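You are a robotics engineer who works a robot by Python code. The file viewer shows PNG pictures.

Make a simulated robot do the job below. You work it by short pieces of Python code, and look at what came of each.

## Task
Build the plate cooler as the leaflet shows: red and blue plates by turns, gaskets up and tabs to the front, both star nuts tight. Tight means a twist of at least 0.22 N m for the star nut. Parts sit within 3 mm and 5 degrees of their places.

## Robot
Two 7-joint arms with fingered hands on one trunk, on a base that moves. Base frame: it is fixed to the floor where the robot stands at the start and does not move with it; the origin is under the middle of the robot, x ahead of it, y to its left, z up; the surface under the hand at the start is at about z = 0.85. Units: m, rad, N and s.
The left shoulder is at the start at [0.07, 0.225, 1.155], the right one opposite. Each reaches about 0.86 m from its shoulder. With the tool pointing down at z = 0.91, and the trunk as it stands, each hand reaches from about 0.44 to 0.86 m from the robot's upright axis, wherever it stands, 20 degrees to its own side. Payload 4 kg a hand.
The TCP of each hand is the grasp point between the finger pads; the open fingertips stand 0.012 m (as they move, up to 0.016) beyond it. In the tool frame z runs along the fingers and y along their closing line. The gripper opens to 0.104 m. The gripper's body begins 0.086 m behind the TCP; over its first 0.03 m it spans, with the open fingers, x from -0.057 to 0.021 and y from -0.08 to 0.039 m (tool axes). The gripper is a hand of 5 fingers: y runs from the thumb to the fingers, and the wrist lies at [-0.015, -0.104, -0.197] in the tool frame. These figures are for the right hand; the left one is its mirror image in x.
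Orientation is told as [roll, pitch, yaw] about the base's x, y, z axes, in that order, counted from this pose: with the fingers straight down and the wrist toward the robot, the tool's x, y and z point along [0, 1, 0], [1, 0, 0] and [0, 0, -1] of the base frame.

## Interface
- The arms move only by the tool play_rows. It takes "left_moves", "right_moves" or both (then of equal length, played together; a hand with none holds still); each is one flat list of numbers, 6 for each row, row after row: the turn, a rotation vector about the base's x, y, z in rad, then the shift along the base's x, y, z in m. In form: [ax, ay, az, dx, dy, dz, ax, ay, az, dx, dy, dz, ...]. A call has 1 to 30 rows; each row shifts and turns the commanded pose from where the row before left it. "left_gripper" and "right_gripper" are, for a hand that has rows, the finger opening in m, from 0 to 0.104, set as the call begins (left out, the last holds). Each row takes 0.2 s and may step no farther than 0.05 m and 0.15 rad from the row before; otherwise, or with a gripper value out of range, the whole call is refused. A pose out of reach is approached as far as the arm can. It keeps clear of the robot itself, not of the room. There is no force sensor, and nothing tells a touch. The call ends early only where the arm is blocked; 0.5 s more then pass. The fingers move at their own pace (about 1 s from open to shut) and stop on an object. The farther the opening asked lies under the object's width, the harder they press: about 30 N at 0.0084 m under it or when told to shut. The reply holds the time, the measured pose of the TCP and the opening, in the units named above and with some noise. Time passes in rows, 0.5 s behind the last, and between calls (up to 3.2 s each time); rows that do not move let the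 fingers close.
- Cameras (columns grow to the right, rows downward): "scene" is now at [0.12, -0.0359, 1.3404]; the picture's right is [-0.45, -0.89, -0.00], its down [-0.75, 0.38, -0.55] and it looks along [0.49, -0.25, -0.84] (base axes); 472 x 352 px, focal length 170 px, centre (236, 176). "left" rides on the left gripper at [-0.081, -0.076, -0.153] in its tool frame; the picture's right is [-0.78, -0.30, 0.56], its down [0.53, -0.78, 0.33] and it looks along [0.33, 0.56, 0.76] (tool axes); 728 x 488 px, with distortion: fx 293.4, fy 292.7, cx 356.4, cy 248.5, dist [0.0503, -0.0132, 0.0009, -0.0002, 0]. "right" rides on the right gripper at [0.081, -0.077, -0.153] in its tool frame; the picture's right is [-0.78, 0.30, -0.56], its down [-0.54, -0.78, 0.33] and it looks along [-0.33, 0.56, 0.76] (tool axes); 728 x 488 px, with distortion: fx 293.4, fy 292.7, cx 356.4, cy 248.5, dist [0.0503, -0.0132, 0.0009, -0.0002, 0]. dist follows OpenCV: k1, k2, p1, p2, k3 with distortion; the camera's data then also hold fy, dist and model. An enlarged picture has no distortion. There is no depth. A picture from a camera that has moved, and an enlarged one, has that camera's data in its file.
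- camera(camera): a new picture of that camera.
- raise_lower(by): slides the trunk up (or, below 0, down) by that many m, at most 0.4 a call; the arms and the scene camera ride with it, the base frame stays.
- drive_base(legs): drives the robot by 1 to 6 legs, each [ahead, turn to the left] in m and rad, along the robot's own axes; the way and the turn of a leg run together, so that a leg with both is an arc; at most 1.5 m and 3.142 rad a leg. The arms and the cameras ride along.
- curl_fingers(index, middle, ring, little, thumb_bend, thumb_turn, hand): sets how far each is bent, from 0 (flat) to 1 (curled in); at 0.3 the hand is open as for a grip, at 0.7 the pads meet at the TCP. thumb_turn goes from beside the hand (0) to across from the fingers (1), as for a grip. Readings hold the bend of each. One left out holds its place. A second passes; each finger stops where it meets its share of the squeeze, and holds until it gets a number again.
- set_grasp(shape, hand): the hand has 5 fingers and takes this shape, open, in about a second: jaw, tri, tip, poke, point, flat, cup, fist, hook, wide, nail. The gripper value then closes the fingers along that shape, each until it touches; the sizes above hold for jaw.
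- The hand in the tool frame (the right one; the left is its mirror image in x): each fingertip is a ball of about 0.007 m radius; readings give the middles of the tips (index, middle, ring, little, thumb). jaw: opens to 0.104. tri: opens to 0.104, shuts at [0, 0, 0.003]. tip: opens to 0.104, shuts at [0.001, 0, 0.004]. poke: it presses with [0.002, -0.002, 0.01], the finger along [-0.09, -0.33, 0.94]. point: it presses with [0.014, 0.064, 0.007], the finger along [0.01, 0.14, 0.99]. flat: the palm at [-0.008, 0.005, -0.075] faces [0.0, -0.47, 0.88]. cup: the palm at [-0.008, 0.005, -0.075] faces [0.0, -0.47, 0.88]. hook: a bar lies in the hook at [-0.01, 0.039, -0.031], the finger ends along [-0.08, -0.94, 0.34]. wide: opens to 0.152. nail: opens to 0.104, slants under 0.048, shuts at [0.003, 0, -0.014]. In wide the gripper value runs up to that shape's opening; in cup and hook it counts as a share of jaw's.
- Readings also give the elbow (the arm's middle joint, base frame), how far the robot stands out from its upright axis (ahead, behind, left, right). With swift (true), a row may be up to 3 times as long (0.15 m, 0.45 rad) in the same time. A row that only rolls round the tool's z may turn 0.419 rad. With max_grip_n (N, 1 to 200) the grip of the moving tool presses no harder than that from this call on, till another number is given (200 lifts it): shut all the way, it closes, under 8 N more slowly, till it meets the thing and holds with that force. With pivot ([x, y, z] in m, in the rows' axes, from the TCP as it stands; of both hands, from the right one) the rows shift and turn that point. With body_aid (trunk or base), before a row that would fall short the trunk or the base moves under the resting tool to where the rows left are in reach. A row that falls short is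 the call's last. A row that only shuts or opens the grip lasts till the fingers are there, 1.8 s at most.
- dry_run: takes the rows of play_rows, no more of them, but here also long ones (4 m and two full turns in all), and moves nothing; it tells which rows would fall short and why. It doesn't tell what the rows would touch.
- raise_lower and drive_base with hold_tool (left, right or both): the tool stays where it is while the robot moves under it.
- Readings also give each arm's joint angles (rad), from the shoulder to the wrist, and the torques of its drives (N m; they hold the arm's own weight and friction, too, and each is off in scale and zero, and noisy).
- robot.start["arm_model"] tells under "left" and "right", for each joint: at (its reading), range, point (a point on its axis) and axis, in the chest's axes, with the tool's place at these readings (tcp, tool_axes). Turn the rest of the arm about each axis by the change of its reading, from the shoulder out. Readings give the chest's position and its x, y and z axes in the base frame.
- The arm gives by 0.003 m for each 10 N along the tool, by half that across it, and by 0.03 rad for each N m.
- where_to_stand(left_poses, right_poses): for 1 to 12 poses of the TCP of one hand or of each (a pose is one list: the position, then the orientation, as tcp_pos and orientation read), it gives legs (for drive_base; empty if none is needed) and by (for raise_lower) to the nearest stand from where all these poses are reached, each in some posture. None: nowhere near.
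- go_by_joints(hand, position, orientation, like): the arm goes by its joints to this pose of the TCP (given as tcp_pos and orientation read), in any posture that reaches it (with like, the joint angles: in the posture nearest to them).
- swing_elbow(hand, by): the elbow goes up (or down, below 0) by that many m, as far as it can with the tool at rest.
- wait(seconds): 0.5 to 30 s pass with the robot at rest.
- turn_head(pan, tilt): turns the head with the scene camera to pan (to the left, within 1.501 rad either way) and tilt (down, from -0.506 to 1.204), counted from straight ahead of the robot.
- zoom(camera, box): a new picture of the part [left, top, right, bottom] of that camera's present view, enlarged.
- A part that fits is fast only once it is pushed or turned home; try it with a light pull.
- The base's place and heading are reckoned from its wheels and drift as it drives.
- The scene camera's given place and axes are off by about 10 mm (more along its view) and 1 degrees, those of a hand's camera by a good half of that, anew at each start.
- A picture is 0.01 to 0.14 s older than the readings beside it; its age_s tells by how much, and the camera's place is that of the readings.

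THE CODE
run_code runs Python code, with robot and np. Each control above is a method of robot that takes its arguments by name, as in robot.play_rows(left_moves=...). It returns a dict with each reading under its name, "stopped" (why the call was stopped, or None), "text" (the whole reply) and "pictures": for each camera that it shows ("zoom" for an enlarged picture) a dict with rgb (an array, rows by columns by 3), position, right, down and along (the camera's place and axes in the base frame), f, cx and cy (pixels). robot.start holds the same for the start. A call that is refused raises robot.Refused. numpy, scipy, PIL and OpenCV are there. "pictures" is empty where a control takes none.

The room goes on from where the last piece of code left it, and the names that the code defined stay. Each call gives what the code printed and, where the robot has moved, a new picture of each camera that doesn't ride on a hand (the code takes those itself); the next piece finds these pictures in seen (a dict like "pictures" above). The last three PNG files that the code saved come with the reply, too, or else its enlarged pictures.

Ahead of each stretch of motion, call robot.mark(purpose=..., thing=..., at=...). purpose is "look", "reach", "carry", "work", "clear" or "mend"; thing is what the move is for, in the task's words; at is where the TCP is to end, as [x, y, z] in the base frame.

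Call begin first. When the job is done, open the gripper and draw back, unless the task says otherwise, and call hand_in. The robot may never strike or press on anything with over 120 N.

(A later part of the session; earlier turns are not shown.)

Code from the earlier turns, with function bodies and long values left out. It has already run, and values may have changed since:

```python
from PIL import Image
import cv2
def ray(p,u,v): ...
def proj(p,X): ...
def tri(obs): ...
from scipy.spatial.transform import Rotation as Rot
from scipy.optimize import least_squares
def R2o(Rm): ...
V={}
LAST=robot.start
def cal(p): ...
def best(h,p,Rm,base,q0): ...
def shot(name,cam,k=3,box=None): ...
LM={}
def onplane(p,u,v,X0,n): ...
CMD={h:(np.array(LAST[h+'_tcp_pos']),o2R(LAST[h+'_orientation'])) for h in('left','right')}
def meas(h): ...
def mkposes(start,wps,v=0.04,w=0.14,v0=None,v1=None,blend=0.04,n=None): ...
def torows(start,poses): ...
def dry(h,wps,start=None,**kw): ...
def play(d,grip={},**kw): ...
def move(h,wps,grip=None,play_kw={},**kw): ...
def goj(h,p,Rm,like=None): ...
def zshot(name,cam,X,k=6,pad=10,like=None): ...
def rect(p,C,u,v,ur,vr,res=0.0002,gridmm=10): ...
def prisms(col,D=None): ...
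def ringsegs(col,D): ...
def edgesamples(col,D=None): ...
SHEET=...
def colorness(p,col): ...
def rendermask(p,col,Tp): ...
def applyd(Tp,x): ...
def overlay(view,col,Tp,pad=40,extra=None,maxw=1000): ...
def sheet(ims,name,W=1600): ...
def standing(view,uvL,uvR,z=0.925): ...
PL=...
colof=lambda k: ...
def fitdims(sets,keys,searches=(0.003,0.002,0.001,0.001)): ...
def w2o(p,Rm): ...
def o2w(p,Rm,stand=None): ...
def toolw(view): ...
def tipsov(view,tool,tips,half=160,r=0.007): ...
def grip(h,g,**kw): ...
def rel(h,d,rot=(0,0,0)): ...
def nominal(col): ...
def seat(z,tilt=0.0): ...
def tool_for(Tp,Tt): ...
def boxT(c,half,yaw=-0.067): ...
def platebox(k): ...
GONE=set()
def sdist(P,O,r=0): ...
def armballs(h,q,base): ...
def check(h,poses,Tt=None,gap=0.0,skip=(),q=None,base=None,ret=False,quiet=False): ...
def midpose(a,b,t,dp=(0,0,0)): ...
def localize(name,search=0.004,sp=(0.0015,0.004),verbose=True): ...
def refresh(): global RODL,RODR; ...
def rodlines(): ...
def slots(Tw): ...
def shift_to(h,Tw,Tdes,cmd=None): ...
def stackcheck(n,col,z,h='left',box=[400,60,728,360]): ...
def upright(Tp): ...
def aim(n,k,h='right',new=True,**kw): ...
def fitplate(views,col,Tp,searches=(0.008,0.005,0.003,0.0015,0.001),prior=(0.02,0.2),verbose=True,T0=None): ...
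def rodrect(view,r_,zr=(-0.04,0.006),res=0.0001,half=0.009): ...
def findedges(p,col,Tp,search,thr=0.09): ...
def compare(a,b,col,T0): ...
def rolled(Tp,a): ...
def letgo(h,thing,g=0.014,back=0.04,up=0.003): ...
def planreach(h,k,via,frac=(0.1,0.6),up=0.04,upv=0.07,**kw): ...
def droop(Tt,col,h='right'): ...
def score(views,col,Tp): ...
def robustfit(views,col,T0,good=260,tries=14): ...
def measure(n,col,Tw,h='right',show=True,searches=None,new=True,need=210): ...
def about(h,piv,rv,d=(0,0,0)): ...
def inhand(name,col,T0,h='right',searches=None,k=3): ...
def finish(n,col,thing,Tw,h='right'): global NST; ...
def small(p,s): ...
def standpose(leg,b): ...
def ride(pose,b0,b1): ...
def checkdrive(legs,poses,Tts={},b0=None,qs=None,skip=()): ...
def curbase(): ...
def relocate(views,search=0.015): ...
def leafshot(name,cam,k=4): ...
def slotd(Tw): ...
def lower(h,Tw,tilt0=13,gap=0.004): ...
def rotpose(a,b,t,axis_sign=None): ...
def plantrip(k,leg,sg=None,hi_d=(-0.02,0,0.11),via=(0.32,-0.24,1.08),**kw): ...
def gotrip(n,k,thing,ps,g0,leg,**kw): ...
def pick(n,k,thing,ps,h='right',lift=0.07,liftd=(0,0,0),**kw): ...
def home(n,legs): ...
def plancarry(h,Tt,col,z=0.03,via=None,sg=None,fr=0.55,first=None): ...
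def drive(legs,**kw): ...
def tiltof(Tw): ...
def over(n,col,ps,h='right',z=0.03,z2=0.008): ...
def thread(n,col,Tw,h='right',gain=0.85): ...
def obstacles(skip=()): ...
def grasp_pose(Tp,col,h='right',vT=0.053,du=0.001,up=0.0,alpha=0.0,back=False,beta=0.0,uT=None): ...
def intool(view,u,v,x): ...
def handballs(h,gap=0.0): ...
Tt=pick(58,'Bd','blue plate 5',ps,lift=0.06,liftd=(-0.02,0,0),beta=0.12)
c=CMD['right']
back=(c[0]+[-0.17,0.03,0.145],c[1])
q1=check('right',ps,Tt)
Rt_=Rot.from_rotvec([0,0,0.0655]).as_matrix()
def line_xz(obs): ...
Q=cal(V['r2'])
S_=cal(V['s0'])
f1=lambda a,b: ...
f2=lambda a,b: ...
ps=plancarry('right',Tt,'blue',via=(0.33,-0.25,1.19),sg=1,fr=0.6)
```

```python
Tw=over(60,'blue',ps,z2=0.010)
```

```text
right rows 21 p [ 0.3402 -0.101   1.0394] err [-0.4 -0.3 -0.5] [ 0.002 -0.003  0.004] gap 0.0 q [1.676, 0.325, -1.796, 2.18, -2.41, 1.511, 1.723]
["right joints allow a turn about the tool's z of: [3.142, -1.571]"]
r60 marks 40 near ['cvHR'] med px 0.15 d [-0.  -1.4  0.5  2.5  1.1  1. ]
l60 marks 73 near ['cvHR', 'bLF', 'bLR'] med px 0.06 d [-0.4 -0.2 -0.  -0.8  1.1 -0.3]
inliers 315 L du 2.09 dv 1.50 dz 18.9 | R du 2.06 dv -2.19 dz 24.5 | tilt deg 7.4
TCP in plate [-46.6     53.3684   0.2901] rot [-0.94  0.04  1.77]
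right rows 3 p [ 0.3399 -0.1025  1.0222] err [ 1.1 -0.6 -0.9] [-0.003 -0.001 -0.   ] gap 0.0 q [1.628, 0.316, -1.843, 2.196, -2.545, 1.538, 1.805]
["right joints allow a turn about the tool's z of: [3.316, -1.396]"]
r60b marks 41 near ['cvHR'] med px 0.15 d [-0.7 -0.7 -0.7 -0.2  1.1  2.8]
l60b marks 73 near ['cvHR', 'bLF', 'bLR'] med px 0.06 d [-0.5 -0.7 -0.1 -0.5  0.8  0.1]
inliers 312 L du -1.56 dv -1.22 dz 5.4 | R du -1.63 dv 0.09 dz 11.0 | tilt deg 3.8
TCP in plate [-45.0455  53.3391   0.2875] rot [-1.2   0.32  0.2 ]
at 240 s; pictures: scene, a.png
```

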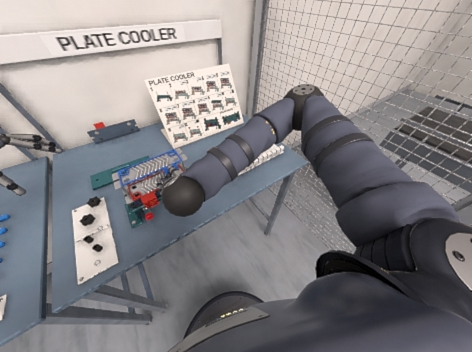

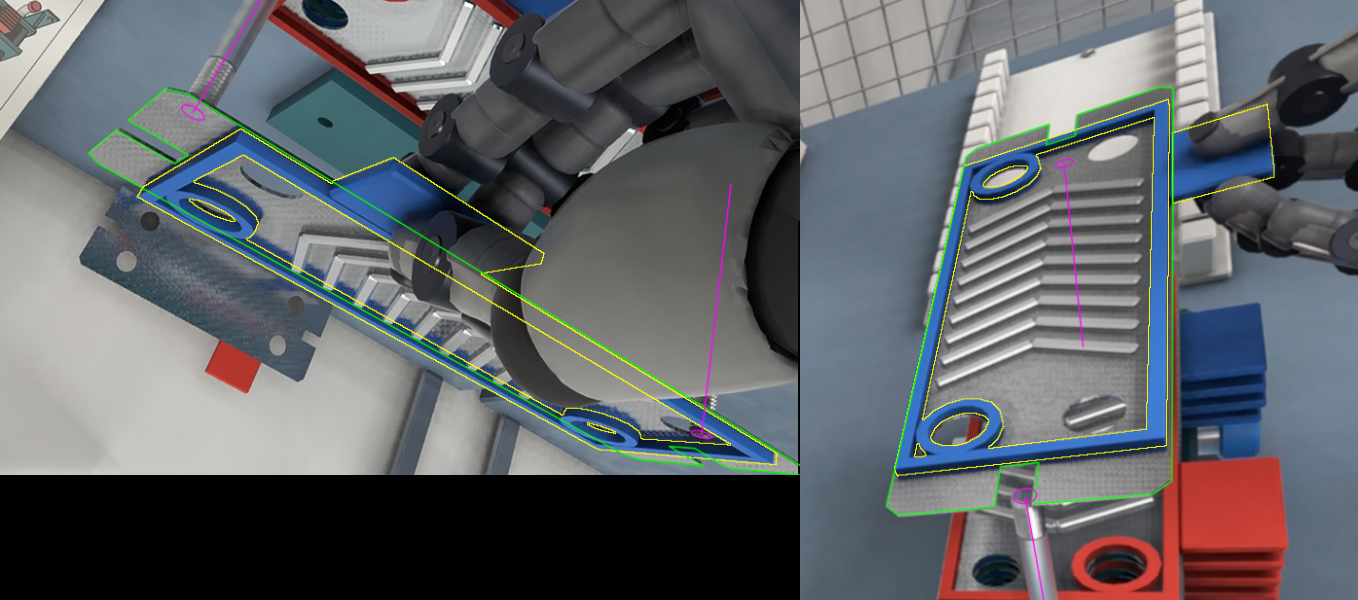

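```python
Tw=thread(61,'blue',Tw,gain=0.75)
finish(62,'blue','blue plate 5',Tw)
WALLX=0.9412
O=obstacles()
for be in(0.2,0.3,0.4,0.5):
    for gp in(0.014,0.018,0.024):
        p,Rm=grasp_pose(upright(PL['Rf']),'red',back=True,beta=be);B=handballs('right',gp);d=sdist(B[:,:3]@Rm.T+p,O,B[:,3]);print(be,gp,{k:round(d[k]*1e3,1) for k in('wall','Rf','Rft','sign','table')})
```

```text
right rows 4 p [ 0.3385 -0.1002  0.9975] err [-0.3  1.1 -1.9] [-0.003  0.     0.002] gap 0.0 q [1.571, 0.323, -1.874, 2.183, -2.621, 1.503, 1.831]
["right joints allow a turn about the tool's z of: [0.524, -1.396]"]
r61 marks 33 near ['cvHR'] med px 0.13 d [-1.4 -0.1 -0.6  0.3 -2.2  0.5]
l61 marks 73 near ['cvHR', 'bLF', 'bLR'] med px 0.06 d [-0.4 -0.8 -0.1 -0.6  1.   0.1]
inliers 336 L du 0.42 dv -0.28 dz -14.4 | R du 0.26 dv -0.03 dz -14.0 | tilt deg 3.8
TCP in plate [-45.1287  53.1831   0.2753] rot [-1.17  0.34  0.14]
tilt 15.0 clear 0.005139626690671971 every row is in reach
right rows 5 p [ 0.3387 -0.1008  0.9793] err [-2.   1.1 -0.1] [-0.    -0.003  0.001] gap 0.0 q [1.59, 0.339, -1.82, 2.114, -2.379, 1.412, 1.724]
["right joints allow a turn about the tool's z of: [2.967, -1.745]"]
right rows 1 p [ 0.3405 -0.1015  0.9795] err [-0.2  0.4  0.1] [ 0.001 -0.004  0.002] gap 0.0112 q [1.59, 0.337, -1.82, 2.112, -2.381, 1.412, 1.724]
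["right joints allow a turn about the tool's z of: [2.967, -1.745]"]
tips [[0.0064, 0.0128, 0.0043], [-0.0109, 0.0122, 0.0039], [-0.0271, 0.0126, 0.0005], [-0.0432, 0.0155, -0.0124], [0.0001, -0.0136, 0.0032]] bend [0.65, 0.67, 0.66, 0.65, 0.66, 1.0]
right rows 3 p [ 0.2999 -0.0996  0.9791] err [-0.9  0.1 -0.3] [-0.001 -0.005 -0.001] gap 0.0116 q [1.573, 0.342, -1.824, 2.243, -2.41, 1.508, 1.81]
["right joints allow a turn about the tool's z of: [1.047, -1.571]"]
l62 marks 18 near ['bLF', 'bLR'] med px 0.12 d [-0.  -0.5 -0.3 -0.1  0.2  0.2]
fit blue n [280] med mm 0.05 inl 225 c [ 0.3931 -0.0673  0.951 ] u [0.0623 0.9981 0.0034] v [-0.9981  0.0623  0.001 ]
L du 0.64 dv 1.01 dz -56.5 | R du 0.49 dv 0.45 dz -57.4 | tilt deg 0.1
z over base mm 36.67263980438318
0.2 0.014 {'wall': 2.7, 'Rf': 7.8, 'Rft': 3.1, 'sign': 128.6, 'table': 73.8}
0.2 0.018 {'wall': 1.5, 'Rf': 9.0, 'Rft': 5.1, 'sign': 128.6, 'table': 73.4}
0.2 0.024 {'wall': -0.3, 'Rf': 11.0, 'Rft': 8.0, 'sign': 128.6, 'table': 72.8}
0.3 0.014 {'wall': 6.4, 'Rf': 6.5, 'Rft': 2.5, 'sign': 138.5, 'table': 72.5}
0.3 0.018 {'wall': 5.2, 'Rf': 7.6, 'Rft': 4.4, 'sign': 138.5, 'table': 72.0}
0.3 0.024 {'wall': 3.4, 'Rf': 9.5, 'Rft': 7.3, 'sign': 138.5, 'table': 71.1}
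0.4 0.014 {'wall': 10.3, 'Rf': 5.1, 'Rft': 1.7, 'sign': 143.2, 'table': 71.3}
0.4 0.018 {'wall': 9.2, 'Rf': 6.1, 'Rft': 3.6, 'sign': 143.2, 'table': 70.6}
0.4 0.024 {'wall': 7.5, 'Rf': 7.9, 'Rft': 6.3, 'sign': 143.2, 'table': 69.4}
0.5 0.014 {'wall': 14.5, 'Rf': 3.7, 'Rft': 0.8, 'sign': 149.3, 'table': 70.2}
0.5 0.018 {'wall': 13.4, 'Rf': 4.5, 'Rft': 2.6, 'sign': 149.3, 'table': 69.2}
0.5 0.024 {'wall': 11.8, 'Rf': 6.2, 'Rft': 5.2, 'sign': 149.3, 'table': 67.8}
at 244 s; pictures: scene, a.png, b.png
```

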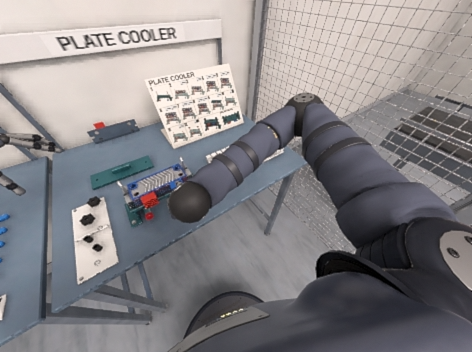

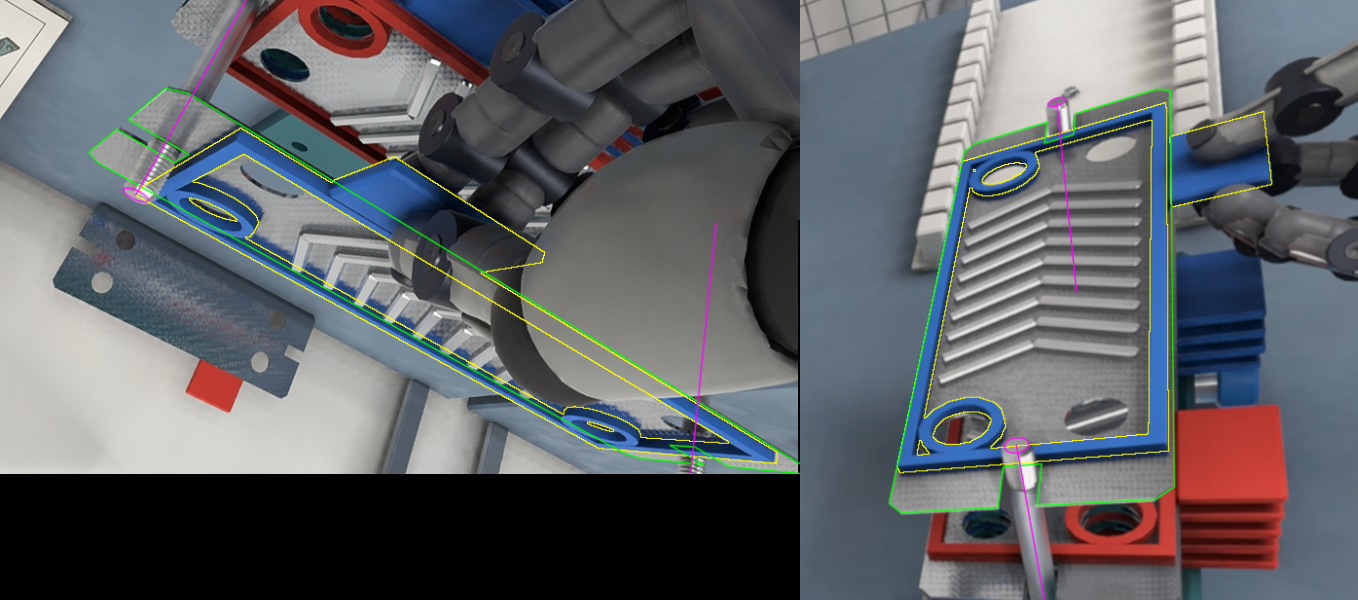

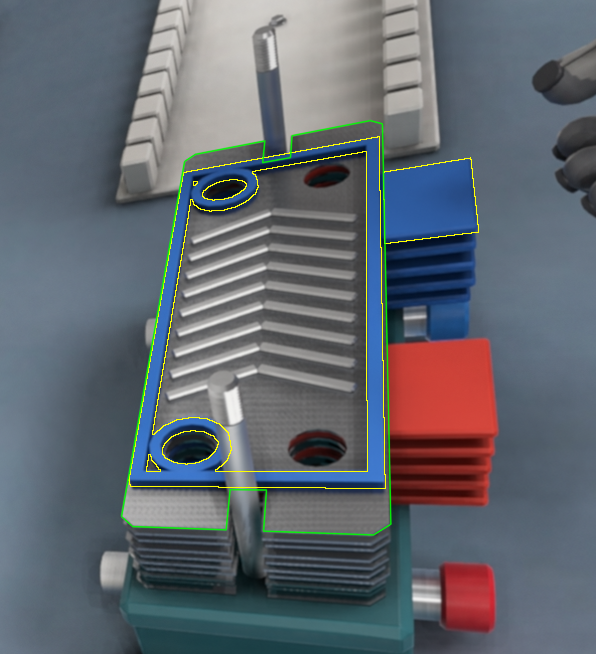

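```python
def sheetsamples():
    P=[];Tn=[]
    for a,b in zip(SHEET,np.roll(SHEET,-1,0)):
        L_=np.linalg.norm(b-a)
        if L_<0.011:continue
        n=max(4,int(L_/0.003))
        for t in (np.arange(n)+0.5)/n*0.9+0.05:P.append(np.r_[a+t*(b-a),0]);Tn.append(np.r_[(b-a)/L_,0])
    for cu in(-.072,.072):
        for cv_ in(-.018,.018):
            for t in np.arange(14)/14*2*np.pi:P.append([cu+.008*np.cos(t),cv_+.008*np.sin(t),0]);Tn.append([-np.sin(t),np.cos(t),0])
    return np.array(P),np.array(Tn)
def gradedges(p,W,Wt,search,thr=10):
    uv=proj(p,W);tv=proj(p,W+1e-4*Wt)-uv;tv/=np.linalg.norm(tv,axis=1)[:,None]+1e-12;n=np.c_[-tv[:,1],tv[:,0]];H,Wd=p['rgb'].shape[:2];dep=(W-p['position'])@p['along']
    ok=(uv[:,0]>10)&(uv[:,0]<Wd-10)&(uv[:,1]>10)&(uv[:,1]<H-10)&(dep>0.03)
    if not ok.any():return np.zeros(0,int),np.zeros((0,2)),np.zeros((0,2))
    spx=max(2.5,search*p['f']/np.median(dep[ok]));ss=np.arange(-np.ceil(spx)-1.5,np.ceil(spx)+1.51,0.5);pr=0
    for o in(-3,-1.5,0,1.5,3):
        Q=(uv[:,None]+ss[None,:,None]*n[:,None]+o*tv[:,None]).astype(np.float32);pr=pr+cv2.remap(p['rgb'],Q[...,0],Q[...,1],cv2.INTER_LINEAR,borderMode=cv2.BORDER_REPLICATE).astype(float)/5
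    g=np.linalg.norm(pr[:,:-4]-pr[:,4:],axis=2);sm=ss[2:-2];j=(np.minimum(g,60)*(1-0.5*(sm/spx)**2)+g*0.05).argmax(1);i=np.arange(len(j));ok&=(g[i,j]>thr)&(j>0)&(j<len(sm)-1)
    wt=g**2*(np.abs(sm[None]-sm[j][:,None])<=1.1);off=(wt*sm).sum(1)/(wt.sum(1)+1e-9);idx=np.where(ok)[0];return idx,uv[idx]+off[idx,None]*n[idx],n[idx]
def fitback(views,col,Tp,searches=(0.005,0.003,0.002,0.001,0.0006),prior=(0.01,0.1),verbose=True):
    for v in views:colorness(V[v],col)
    ps=[cal(V[v]) for v in views];P,_=edgesamples(col);PS,TS=sheetsamples();T0=Tp
    def rho(z):
        r=np.array([np.log1p(z),1/(1+z),-1/(1+z)**2]);r[0,-6:]=z[-6:];r[1,-6:]=1;r[2,-6:]=0;return r
    for s in searches:
        E=[(p,P,findedges(p,col,Tp,s)) for p in ps]+[(p,PS,gradedges(p,PS@Tp[0].T+Tp[1],TS@Tp[0].T,s)) for p in ps]
        def res(x):
            Rm,t=applyd(Tp,x);r=[((proj(p,M[i]@Rm.T+t)-q)*n).sum(1)*np.linalg.norm(t-p['position'])/p['f']/max(0.0002,s/8) for p,M,(i,q,n) in E if len(i)]
            return np.concatenate(r+[(t-T0[1])/prior[0],Rot.from_matrix(Rm@T0[0].T).as_rotvec()/prior[1]])
        o=least_squares(res,np.zeros(6),loss=rho,x_scale=[1e-3]*3+[1e-2]*3);Tp=applyd(Tp,o.x)
    r=o.fun[:-6]*max(0.0002,s/8)*1e3;inl=int((np.abs(r)<0.3).sum())
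    if verbose:print('back fit n',[len(e[2][0]) for e in E],'inl',inl,'c',Tp[1],'u',Tp[0][:,0],'v',Tp[0][:,1])
    return Tp,inl
UP=(np.array([0.005,0.005,0.0003]),np.array([0.0004,0.0004,0.003]))
T_,_=fitback(['r58b','r60','r51w','l57w'],'red',upright(PL['Rf']),prior=UP);PL['Rf']=upright(T_)
sheet([overlay(v,'red',PL['Rf'],30,maxw=500) for v in('r58b','r60','l57w')],'a.png')
leg=(0.17,0.8)
ps,g0=plantrip('Rf',leg,-1,hi_d=(-0.17,0.02,0.12),via=(0.31,-0.22,1.08),beta=0.38,back=True)
```

```text
back fit n [88, 103, 183, 79, 148, 244, 214, 194] inl 559 c [ 0.8953 -0.0293  0.8849] u [0.0739 0.9973 0.0002] v [ 0.0011 -0.0003  1.    ]
rows 21 near: [('hand', 'tabs-1', 34, 0)]
  ik err max 0.0000 margin 0.26 q end [ 1.85  1.06 -1.9   1.91 -2.51  1.39 -1.53]
P0 [ 0.35   -0.4952  1.0579] every row is in reach
drive near: [('right', 'hand', 'leaf', 69, 0.67)] left ends [0.34 0.59 1.08]
rows 8 near: [('hand', 'wall', 3, 6), ('hand', 'Rft', 11, 6), ('hand', 'Rf', 12, 7)]
  ik err max 0.0000 margin 0.31 q end [ 1.51  0.81 -1.86  1.07 -2.56  0.81 -1.65]
at 244 s; pictures: scene, a.png
```

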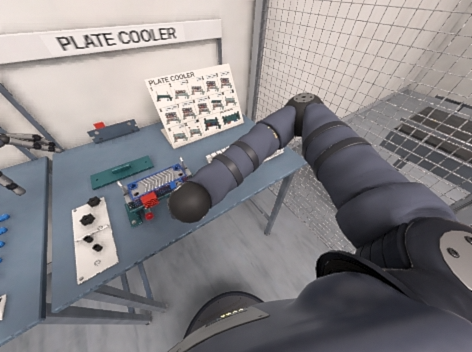

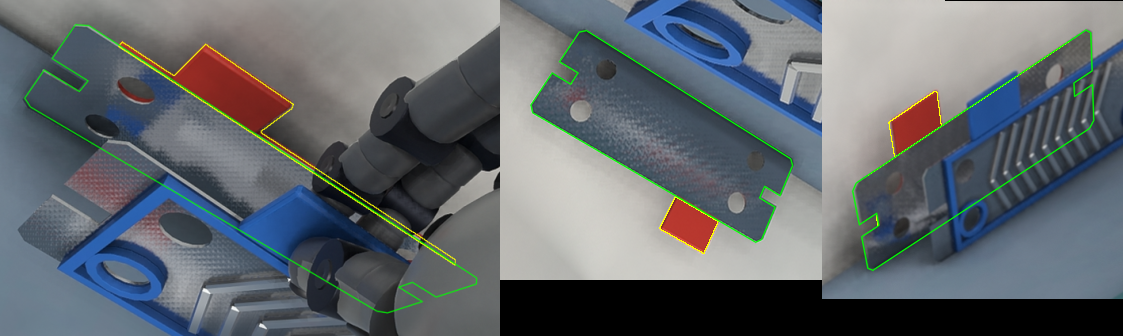

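```python
robot.mark(purpose='reach',thing='red plate 6',at=g0[0].tolist())
play({'right':ps},{'right':0.023})
drive([leg])
leafshot('s63','scene');shot('r63','right',3,[0,0,480,488]);relocate(['s63','r63'])
kwR=dict(beta=0.38,back=True)
pre=w2o(*grasp_pose(upright(PL['Rf']),'red',up=0.035,**kwR));pre=(pre[0]+[-0.004,0,0],pre[1])
ps=mkposes(CMD['right'],[(pre[0]+[-0.02,0,0.025],pre[1]),pre],blend=0.05,v1=0.008);check('right',ps,None,gap=0.023)
print(robot.dry_run(right_moves=torows(CMD['right'],ps).ravel().tolist())['text'].split('\n')[0])
play({'right':ps});print(LAST['right_fingertips'])
shot('r64','right',3,[0,100,500,488]);shot('l64','left',4,[380,0,728,130])
T_,_=fitback(['r64'],'red',upright(PL['Rf']),prior=UP);tl=toolw('r64');gp=grasp_pose(upright(T_),'red',**kwR);d=gp[0]-tl[0]
print('map diff',(T_[1]-PL['Rf'][1])*1e3,'to go',d*1e3)
sheet([overlay('r64','red',T_,150,maxw=900),small(V['l64'],0.6)],'a.png',1800)
```

```text
right rows 21 p [ 0.3489 -0.4955  1.057 ] err [-1.1 -0.3 -0.9] [-0.003  0.004  0.001] gap 0.0209 q [2.082, 0.998, -2.208, 1.913, -2.443, 1.307, -1.417]
["right joints allow a turn about the tool's z of: [5.061, -1.047]"]
left cmd-meas [-0.1 -0.6  1.1] right cmd-meas [-0.4  1.1  0.5] base [0.0048, 0.0412, 0.544] [0.0083 0.0426 0.5426 1.1961]
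stand [  1.3872  -6.5793 -15.7641] [('s63', 47)] med 0.03
rows 8 near: [('hand', 'wall', 10, 7), ('hand', 'Rft', 16, 7), ('hand', 'Rf', 38, 7)]
  ik err max 0.0000 margin 0.34 q end [ 1.58  0.8  -1.86  1.12 -2.5   0.87 -1.7 ]
every row is in reach
right rows 8 p [0.8943 0.0355 0.973 ] err [-0.4  0.3  0.1] [-0.004 -0.001 -0.002] gap 0.0209 q [1.735, 0.754, -2.176, 1.126, -2.403, 0.792, -1.559]
["right joints allow a turn about the tool's z of: [1.047, -0.524]"]
[[0.0059, 0.0175, 0.0039], [-0.0109, 0.0175, 0.003], [-0.0283, 0.0195, 0.0], [-0.0439, 0.0211, -0.0108], [0.0001, -0.0186, 0.0031]]
back fit n [78, 228] inl 252 c [ 0.8964 -0.0283  0.885 ] u [0.0617 0.9981 0.0004] v [-0.0001 -0.0004  1.    ]
map diff [1.128  1.0042 0.1245] to go [  4.6206  -0.4372 -35.2737]
at 254 s; pictures: scene, a.png
```

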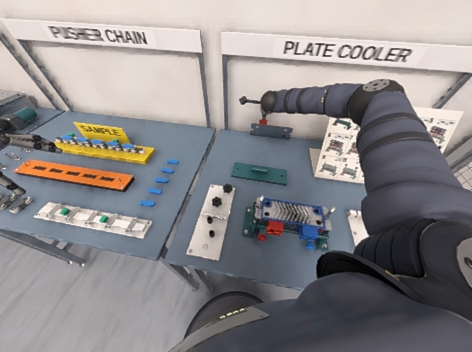

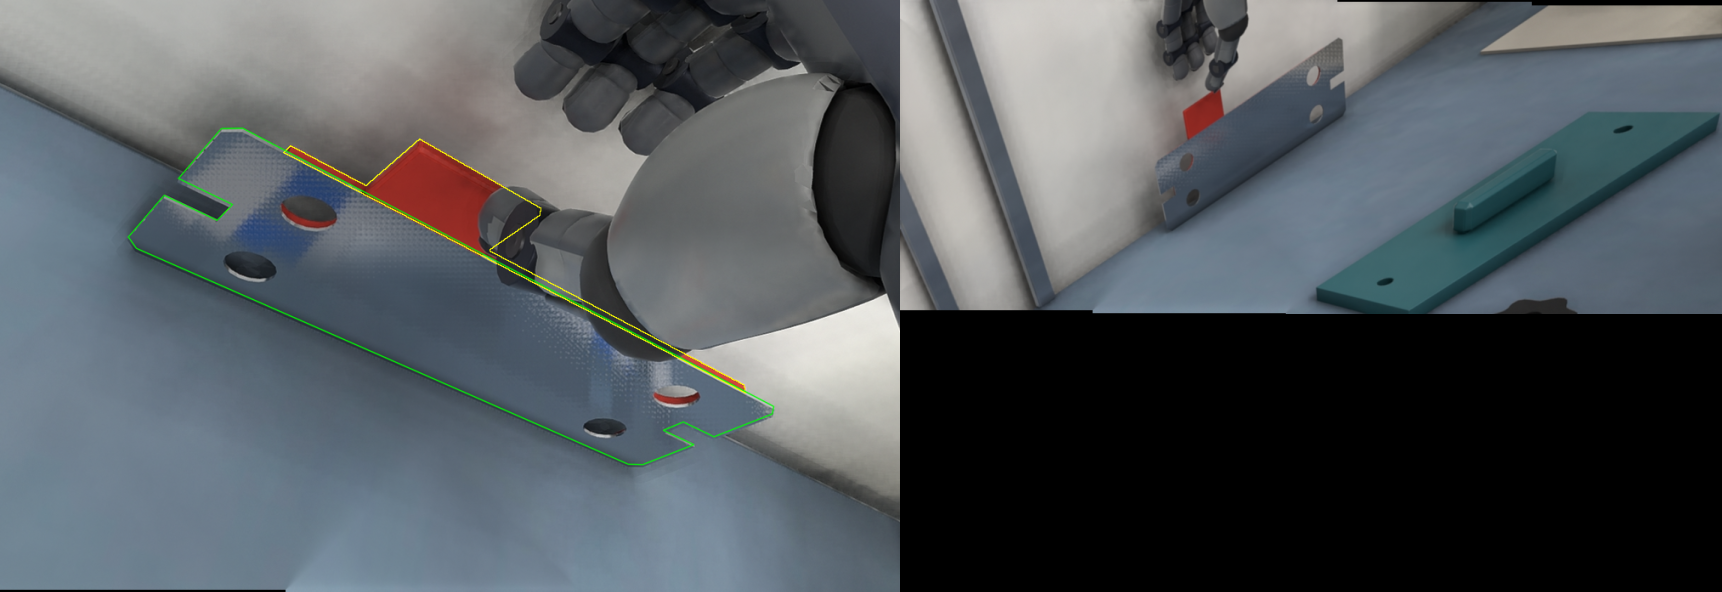

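```python
PL['Rf']=upright(T_)
p,Rm=o2w(*CMD['right']);g=w2o(p+d+[-0.0012,0,0],gp[1])
move('right',[(g[0]+[0,0,0.024],g[1]),g],v=0.012,blend=0.008)
grip('right',0.0);GONE.add('Rf')
robot.mark(purpose='carry',thing='red plate 6',at=[0.43,-0.335,0.945])
c=CMD['right']
move('right',[(c[0]+[-0.004,0,0.012],c[1]),(c[0]+[-0.045,0,0.05],c[1])],v=0.025,v0=0.006,v1=0.02,blend=0.02)
print(LAST['right_fingertips'])
NOMB=np.array([[1,0,0],[0,0,-1],[0,1,0.]]).T
def inhandback(name,col,Tt0,h='right',extra=[],tries=8):
    shot(name,h,3,[0,60,520,488] if h=='right' else [208,60,728,488]);tl=toolw(name);rs=np.random.RandomState(0);bestT,bs=None,-1
    for i in range(tries):
        dR=Rot.from_rotvec(rs.uniform(-1,1,3)*[0.12,0.07,0.08]*(i>0)).as_matrix()
        T_,s=fitback([name]+extra,col,(tl[1]@dR@Tt0[0],tl[0]+tl[1]@dR@Tt0[1]),searches=(0.008,0.005,0.003,0.002,0.001,0.0006),prior=(0.006,0.1),verbose=False)
        if s>bs:bestT,bs=T_,s
        if bs>240:break
    Tt=(tl[1].T@bestT[0],tl[1].T@(bestT[1]-tl[0]))
    print('inliers',bs,'TCP in plate',-Tt[0].T@Tt[1]*1e3,'rot',np.round(np.degrees(Rot.from_matrix(Tt[0]@NOMB.T).as_rotvec()),2));return Tt,bestT
dR=Rot.from_rotvec([0.24,0.05,0]).as_matrix()
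Tt,Tw=inhandback('r65','red',(dR@NOMB,-dR@NOMB@np.array([0.044,0.052,0.002])))
sheet([overlay('r65','red',Tw,100,maxw=900)],'a.png')
```

```text
right rows 4 p [0.8971 0.0368 0.9361] err [-1.   2.  -1.5] [-0.006  0.001 -0.007] gap 0.0209 q [1.669, 0.717, -2.208, 1.063, -2.443, 0.73, -1.487]
["right joints allow a turn about the tool's z of: [1.047, -0.524]"]
right rows 1 p [0.8969 0.0365 0.9359] err [-1.2  1.7 -1.7] [-0.004  0.    -0.006] gap 0.0003 q [1.669, 0.717, -2.208, 1.063, -2.443, 0.73, -1.487]
["right joints allow a turn about the tool's z of: [1.047, -0.524]"]
tips [[0.0064, 0.0058, 0.0043], [-0.0104, 0.0063, 0.0042], [-0.0279, -0.0001, -0.0005], [-0.043, 0.0017, -0.0123], [0.0007, -0.0069, 0.0022]] bend [0.7, 0.7, 0.72, 0.72, 0.69, 1.0]
right rows 4 p [0.8515 0.0339 0.9872] err [-1.6 -0.9 -0.4] [-0.003 -0.002 -0.005] gap 0.0003 q [1.831, 0.846, -2.204, 1.379, -2.47, 0.915, -1.484]
["right joints allow a turn about the tool's z of: [1.571, -0.698]"]
[[0.0064, 0.0058, 0.0043], [-0.0076, 0.0057, 0.0037], [-0.0279, -0.0001, -0.0005], [-0.043, 0.0017, -0.0123], [0.0007, -0.0069, 0.0022]]
inliers 252 TCP in plate [44.2093 49.5788  0.8496] rot [14.21  2.87  3.13]
at 257 s; pictures: scene, a.png
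```

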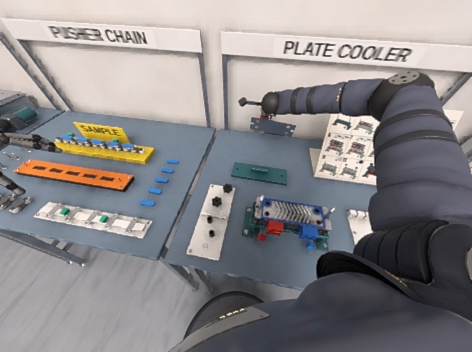

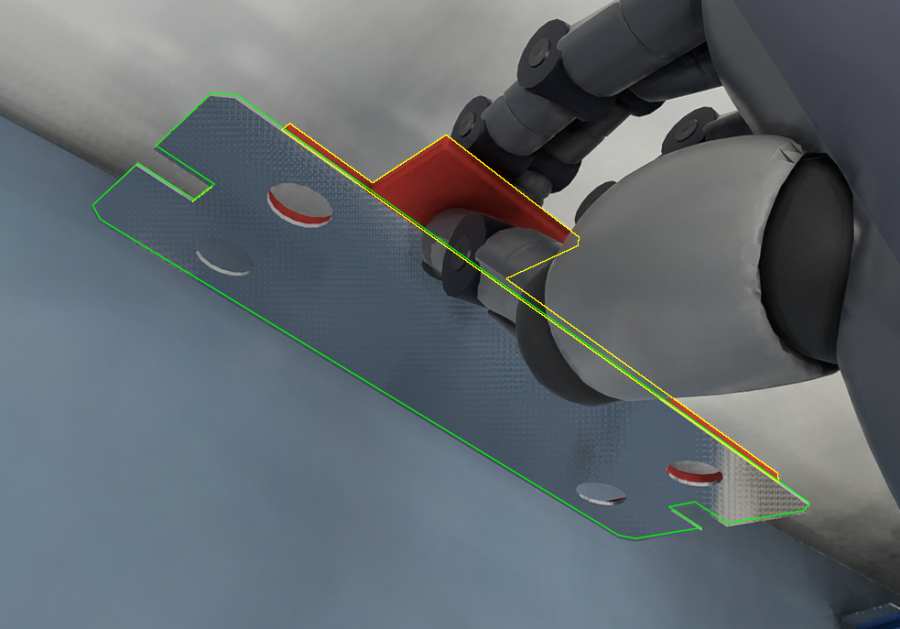

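```python
Ra_=upright(PL['Ra']);ur,vr,wr=Ra_[0].T;C2=Ra_[1]+0.002*wr
def rackrect(view,z):return rect(cal(V[view]),np.r_[C2[:2],z],-ur,wr,(-0.09,0.09),(-0.035,0.045),0.0002,gridmm=5)
print(tri([(cal(V['r3']),389,679),(cal(V['r2']),373,1019)]),tri([(cal(V['r3']),330,641),(cal(V['r2']),331,998)]))
sheet([rackrect('r5',0.877),rackrect('l10',0.877),rackrect('r19',0.877)],'a.png',950)
SLOT=(np.stack([-ur,vr,-wr],1),Ra_[1]+0.004*wr+0.027*wr+0.012*ur)   # slot 1, gasket to the right
c=CMD['right'];back=(c[0]+[-0.2,0.02,0.125],Rot.from_rotvec([0,0,-0.2]).as_matrix()@Rot.from_rotvec([0,0.13,0]).as_matrix()@c[1])
ps=mkposes(c,[back],v=0.045);q1=check('right',ps,Tt)
b1=checkdrive([(-0.17,-0.8)],{'right':back,'left':CMD['left']},{'right':Tt},qs={'right':q1})
ins=tool_for(SLOT,Tt);print(ins[0],R2o(ins[1]),ride(back,curbase(),b1)[0],R2o(ride(back,curbase(),b1)[1]))
print(best('right',*ins,b1,q1));rg=grasp_pose(SLOT,'red',beta=0.1,up=0.04);print(rg[0],best('right',*rg,b1,[1.46,0.51,-1.55,0.85,-0.99,1.31,1.77]))
```

```text
(array([ 0.4611, -0.2979,  0.8232]), [0.0001896340343214597, 0.00018963403432135356]) (array([ 0.4764, -0.299 ,  0.8427]), [0.0003288590871861343, 0.0003288590871860405])
rows 8 near: []
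  ik err max 0.0000 margin 0.27 q end [ 2.02  0.94 -1.86  2.   -2.18  1.74 -1.4 ]
drive near: [] left ends [0.47 0.16 1.08]
[ 0.4302 -0.3109  0.9413] [-0.058  -0.2463 -1.5721] [ 0.3011 -0.4331  1.1126] [-0.0061 -0.2501 -1.044 ]
(array([ 1.6607,  0.0767, -2.0949,  1.0097, -1.8905,  1.7734, -0.9367]), np.float64(5.052805785829579e-07))
[ 0.4319 -0.3122  0.9847] (array([ 1.5108,  0.3906, -1.5019,  0.5844, -0.8936,  1.5563,  1.5556]), np.float64(7.8935543095362e-06))
at 257 s; pictures: a.png
```

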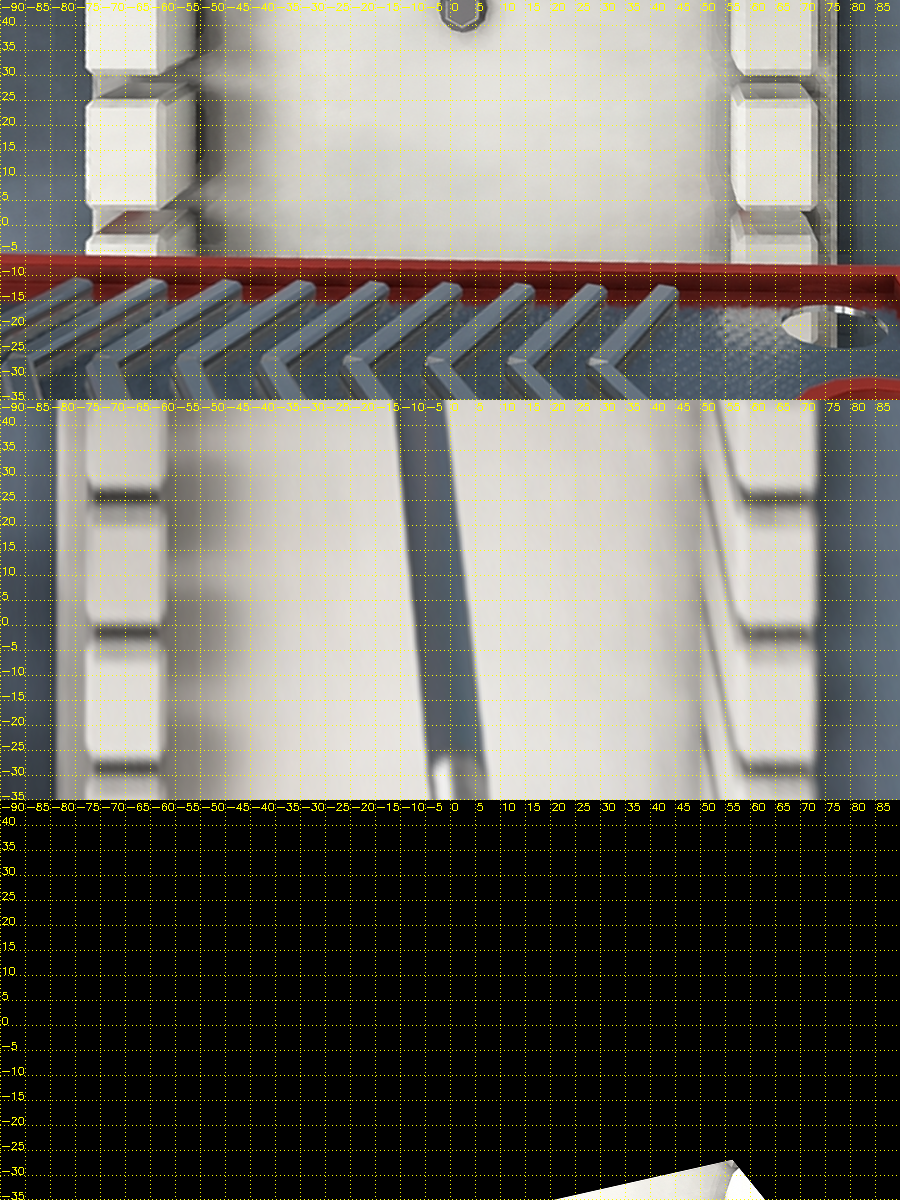

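```python
play({'right':ps})
home(66,[(-0.17,-0.8)])
for k in('rk1','rk2'):LM[k]=('r3',np.array([0,0,1.]),0.007)
SLOT=(SLOT[0],SLOT[1]+0.0005*wr)
def slotpose(dz):return SLOT[0],SLOT[1]+[0,0,dz]
tg=w2o(*tool_for(slotpose(0.034),Tt));c=CMD['right']
ps=mkposes(c,[(tg[0]+[0,0,0.04],tg[1]),tg],blend=0.06,v1=0.008);check('right',ps,Tt)
print(robot.dry_run(right_moves=torows(c,ps).ravel().tolist())['text'].split('\n')[0])
play({'right':ps})
def slotmeasure(n,Tt):
    a='r%s'%n;shot(a,'right',3,[0,60,520,488]);localize(a);shot('l%s'%n,'left',4,[380,0,728,200]);localize('l%s'%n);tl=toolw(a)
    T_,s=fitback([a],'red',(tl[1]@Tt[0],tl[0]+tl[1]@Tt[1]),searches=(0.006,0.004,0.002,0.001,0.0006),prior=(0.004,0.1),verbose=False)
    T_,s=fitback([a,'l%s'%n],'red',T_,searches=(0.003,0.002,0.001,0.0006),prior=(0.004,0.1))
    for uu in(-0.055,0.078):
        d=SLOT[0].T@(T_[1]+T_[0]@[uu,-0.035,0.002]-(SLOT[1]+SLOT[0]@[uu,-0.035,0.002]));print('  bottom edge at u',uu,'along %.1f up %.1f across %.2f'%tuple(d*1e3))
    Tt=(tl[1].T@T_[0],tl[1].T@(T_[1]-tl[0]));print('rot',np.round(np.degrees(Rot.from_matrix(Tt[0]@NOMB.T).as_rotvec()),2))
    lines=[np.array([SLOT[1]+SLOT[0]@[uu,-0.0132,ww] for uu in(-0.07,0.09)]) for ww in(-0.0005,0.0045)]
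    sheet([overlay(a,'red',T_,90,lines,maxw=1100),overlay('l%s'%n,'red',T_,90,lines,maxw=700)],'a.png',1900);return T_,Tt
Tw,Tt=slotmeasure(67,Tt)
```

```text
right rows 8 p [0.6522 0.0552 1.1112] err [-0.9  0.4 -1.4] [-0.004  0.002  0.001] gap 0.0003 q [2.203, 0.888, -2.091, 2.0, -2.094, 1.628, -1.332]
["right joints allow a turn about the tool's z of: [4.712, -1.222]"]
left cmd-meas [-1.8  0.4 -1.2] right cmd-meas [-1.7 -1.3  0.8] base [-0.1568, 0.0218, -0.255] [-0.1534  0.021  -0.2606  1.196 ]
stand [ -0.9079  -4.9537 -19.8768] [('l66', 72), ('s66', 66)] med 0.05
l66 marks 72 near ['cvHR', 'bLR'] med px 0.07 d [-0.7 -0.7 -1.4  0.7  1.   0.4]
rows 9 near: [('plate', 'rack', 4, 8), ('plate', 'table', 37, 8)]
  ik err max 0.0000 margin 0.21 q end [ 1.73  0.04 -2.11  1.   -1.83  1.79 -0.97]
every row is in reach
right rows 9 p [ 0.4374 -0.2963  0.9775] err [0.3 0.5 2.2] [-0.001 -0.002  0.005] gap 0.0003 q [1.703, 0.054, -2.044, 1.004, -1.899, 1.82, -0.984]
["right joints allow a turn about the tool's z of: [0.524, -1.92]"]
r67 marks 7 near ['rk2'] med px 0.20 d [ 0.1 -1.   1.2  0.1  2.7  0.9]
l67 marks 23 near [] med px 0.14 d [-1.4  1.   0.2  0.  -0.5 -0.1]
back fit n [73, 60, 220, 239] inl 443 c [ 0.3889 -0.3064  0.9265] u [ 0.9966 -0.0783  0.0252] v [-0.0235  0.0215  0.9995]
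  bottom edge at u -0.055 along 3.6 up 33.5 across -0.70
  bottom edge at u 0.078 along 3.5 up 36.8 across 1.29
rot [13.15  4.15  4.22]
at 265 s; pictures: scene, a.png
```

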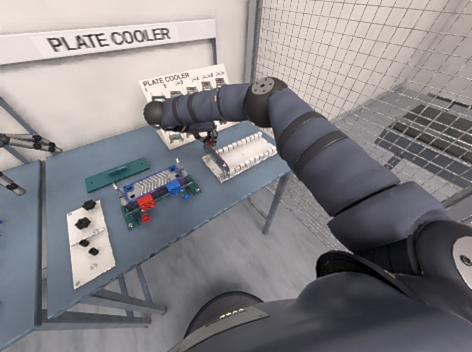

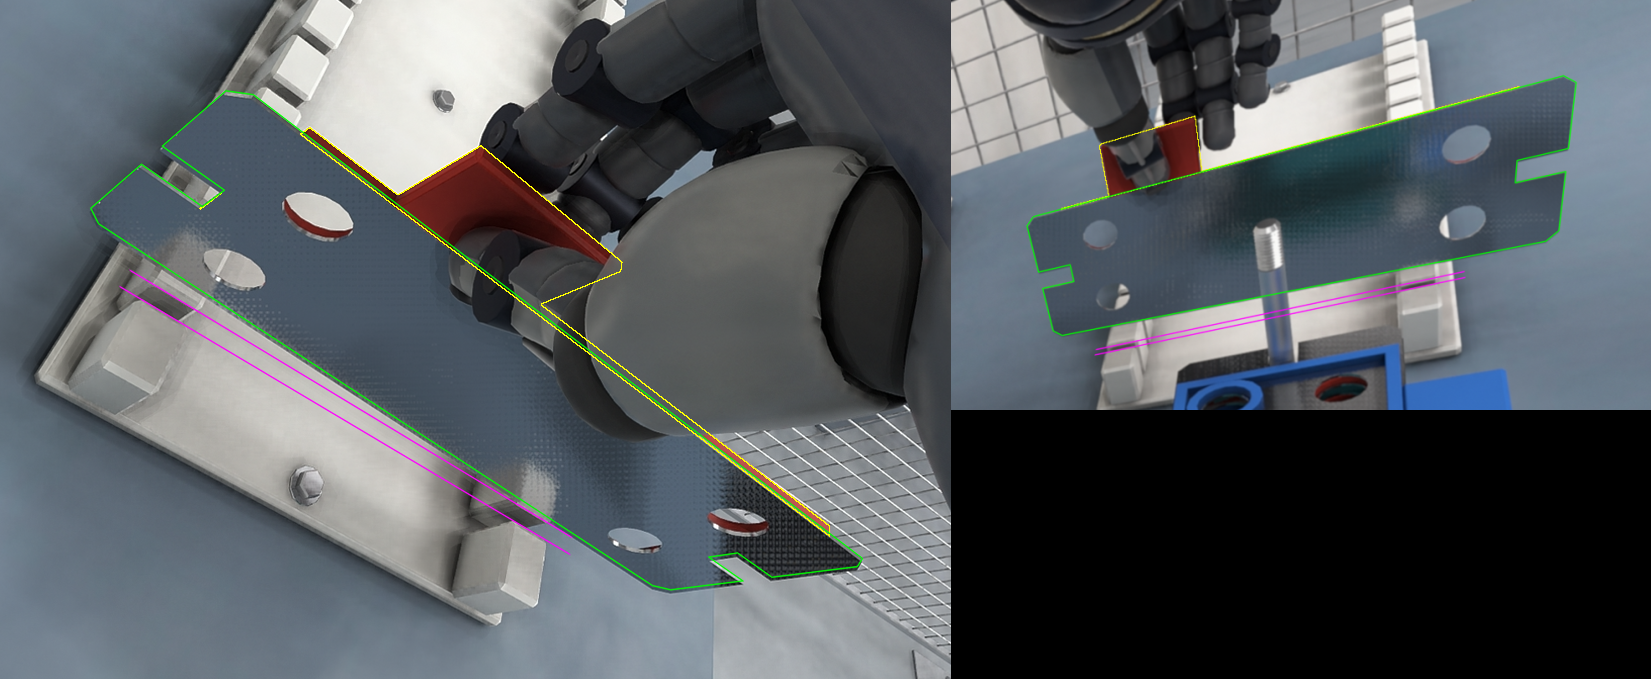

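```python
import inspect
Tw,Tt=slotmeasure(68,Tt)
print(SLOT)
print(Tw)
print(CMD['right'],LAST['right_finger_gap'])
```

```text
r68 marks 7 near ['rk2'] med px 0.19 d [ 0.1 -1.   1.2  0.   2.7  0.9]
l68 marks 23 near [] med px 0.14 d [-1.4  1.   0.2 -0.  -0.5 -0.1]
back fit n [73, 65, 220, 239] inl 442 c [ 0.3889 -0.3064  0.9265] u [ 0.9966 -0.0783  0.0252] v [-0.0236  0.0214  0.9995]
  bottom edge at u -0.055 along 3.6 up 33.5 across -0.71
  bottom edge at u 0.078 along 3.5 up 36.8 across 1.28
rot [13.15  4.15  4.22]
(array([[ 0.998 ,  0.    , -0.0634],
       [-0.0634,  0.    , -0.998 ],
       [-0.    ,  1.    ,  0.    ]]), array([ 0.3861, -0.3068,  0.8917]))
(array([[ 0.9966, -0.0236, -0.0788],
       [-0.0783,  0.0214, -0.9967],
       [ 0.0252,  0.9995,  0.0195]]), array([ 0.3889, -0.3064,  0.9265]))
(array([ 0.4371, -0.2968,  0.9753]), array([[ 0.9984,  0.018 , -0.0534],
       [ 0.0044, -0.9697, -0.2445],
       [-0.0562,  0.2438, -0.9682]])) 0.0003
at 265 s; pictures: a.png
```

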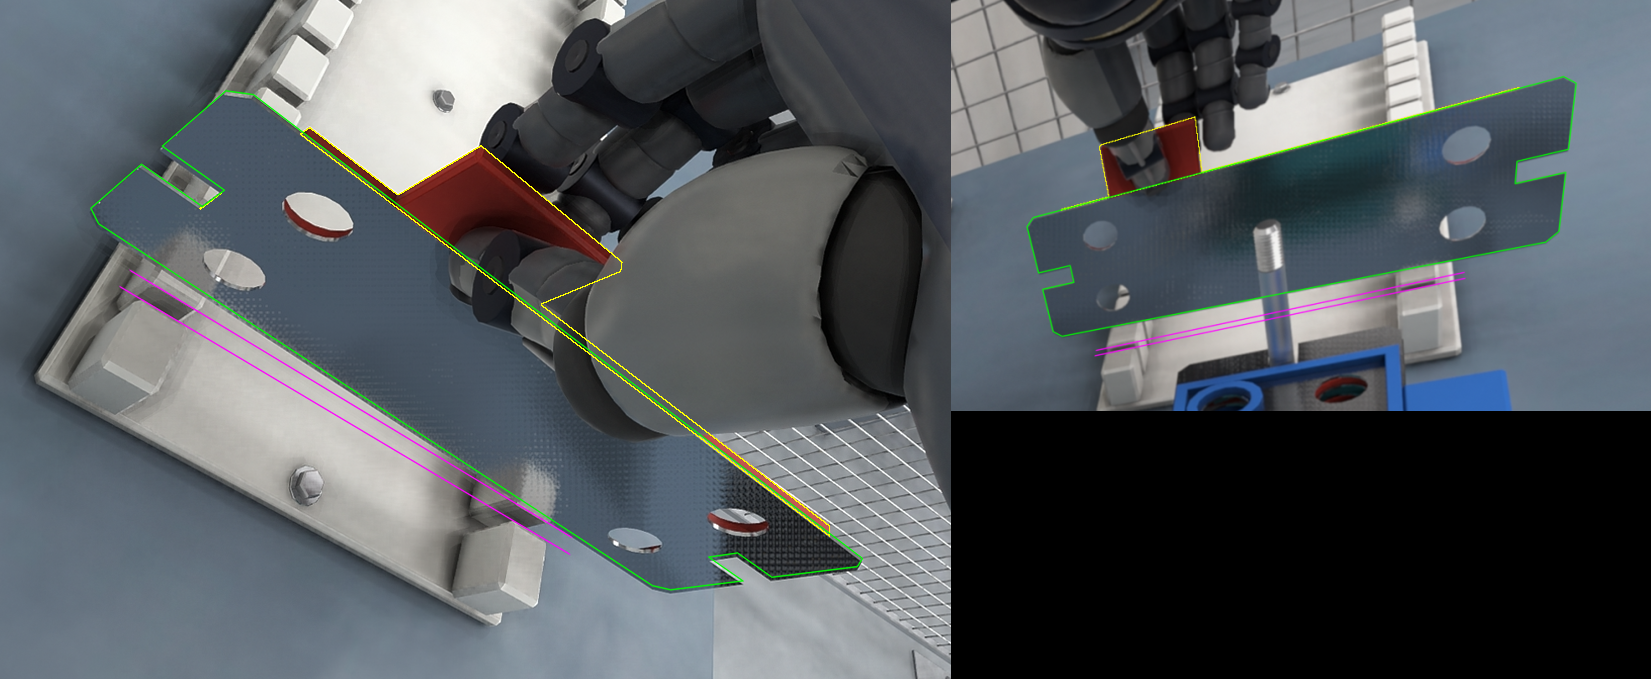

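```python
move('right',[shift_to('right',Tw,slotpose(0.026)),shift_to('right',Tw,slotpose(0.013))],v=0.007,v0=0.005,v1=0.005,blend=0.003,w=0.03)
Tw,Tt=slotmeasure(69,Tt)
```

```text
right rows 4 p [ 0.4358 -0.2977  0.9525] err [ 0.3 -0.   0.1] [0.001 0.005 0.004] gap 0.0003 q [1.663, 0.052, -2.053, 0.984, -1.902, 1.787, -1.005]
["right joints allow a turn about the tool's z of: [0.524, -1.92]"]
r69 marks 5 near ['rk1', 'rk2'] med px 0.38 d [ 1.2 -2.5  0.4 -0.1 -1.8  0.8]
l69 marks 24 near [] med px 0.16 d [-1.4  0.8  0.4 -0.1 -0.4  0. ]
back fit n [61, 46, 212, 239] inl 396 c [ 0.3809 -0.3072  0.9096] u [ 0.9884 -0.0708 -0.1344] v [ 0.1338 -0.0139  0.9909]
  bottom edge at u -0.055 along -9.4 up 25.6 across 0.12
  bottom edge at u 0.078 along -10.6 up 7.7 across 1.18
rot [13.58 -3.4   4.05]
at 266 s; pictures: scene, a.png
```

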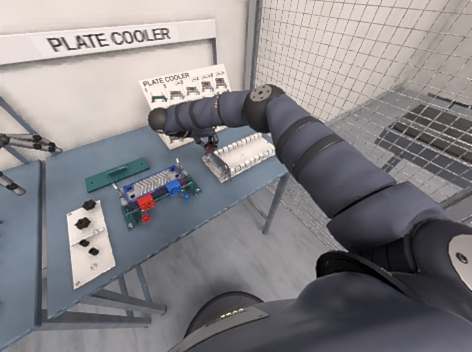

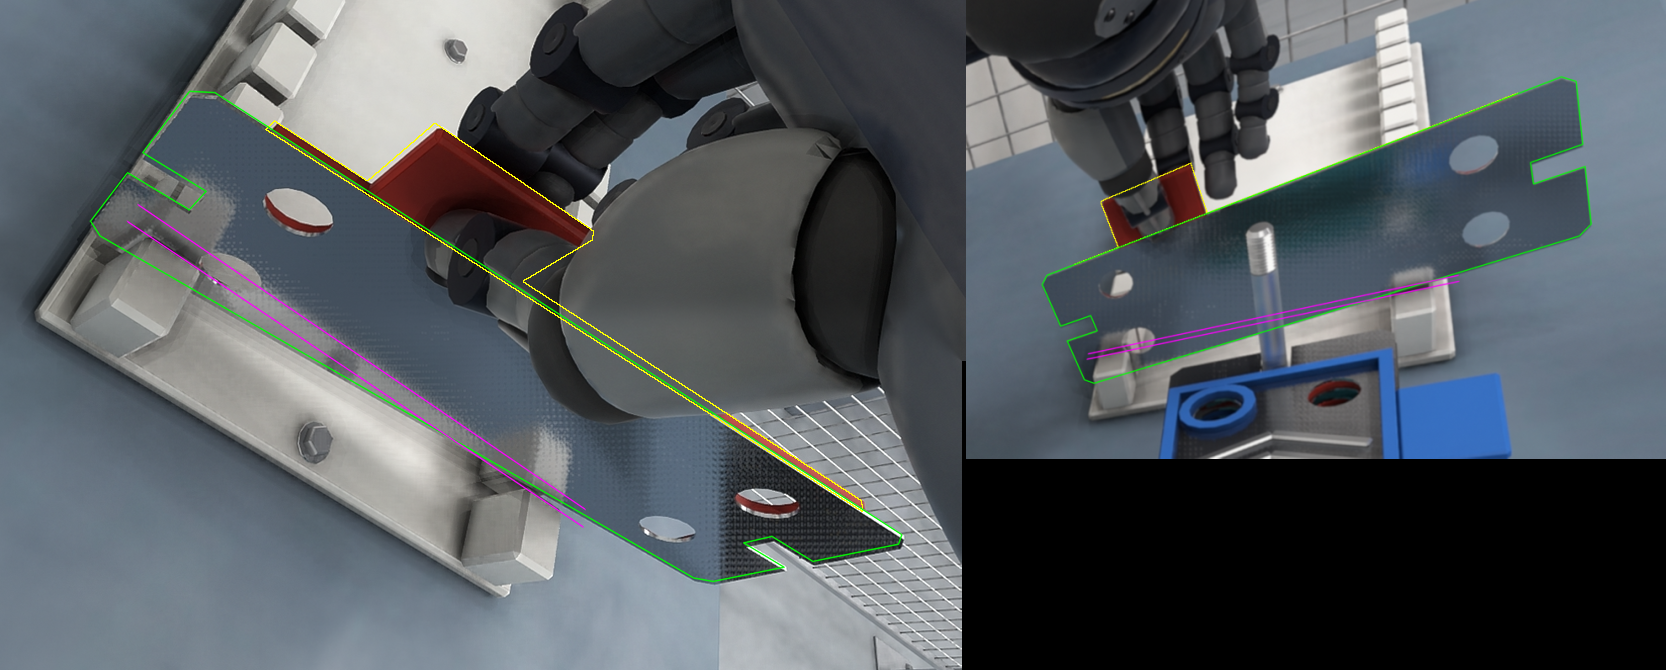

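```python
X=SLOT[1]+SLOT[0]@[-0.055,-0.012,0.002]
zshot('zr69','right',X,6);zshot('zl69','left',X,6)
X2=SLOT[1]+SLOT[0]@[0.078,-0.012,0.002]
zshot('zr69b','right',X2,6);zshot('zl69b','left',X2,6)
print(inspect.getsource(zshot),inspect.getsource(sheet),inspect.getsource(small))
sheet([V['zr69']['rgb'],V['zl69']['rgb'],V['zr69b']['rgb'],V['zl69b']['rgb']],'a.png',1500)
```

```text
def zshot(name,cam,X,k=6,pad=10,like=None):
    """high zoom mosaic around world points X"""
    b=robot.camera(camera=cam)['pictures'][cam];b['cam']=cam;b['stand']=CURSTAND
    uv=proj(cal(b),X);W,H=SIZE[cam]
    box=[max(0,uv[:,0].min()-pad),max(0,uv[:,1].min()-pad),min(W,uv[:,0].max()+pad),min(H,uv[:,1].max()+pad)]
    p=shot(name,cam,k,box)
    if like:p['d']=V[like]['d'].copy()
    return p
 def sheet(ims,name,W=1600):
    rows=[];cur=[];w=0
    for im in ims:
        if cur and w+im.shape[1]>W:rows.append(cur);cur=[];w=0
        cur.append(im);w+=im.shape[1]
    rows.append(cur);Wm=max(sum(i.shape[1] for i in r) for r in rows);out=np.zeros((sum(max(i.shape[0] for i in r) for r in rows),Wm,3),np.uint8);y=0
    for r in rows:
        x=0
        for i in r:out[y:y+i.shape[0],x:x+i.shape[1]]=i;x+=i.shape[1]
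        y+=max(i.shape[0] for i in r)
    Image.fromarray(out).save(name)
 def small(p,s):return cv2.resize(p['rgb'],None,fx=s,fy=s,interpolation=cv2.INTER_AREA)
at 266 s; pictures: a.png
```

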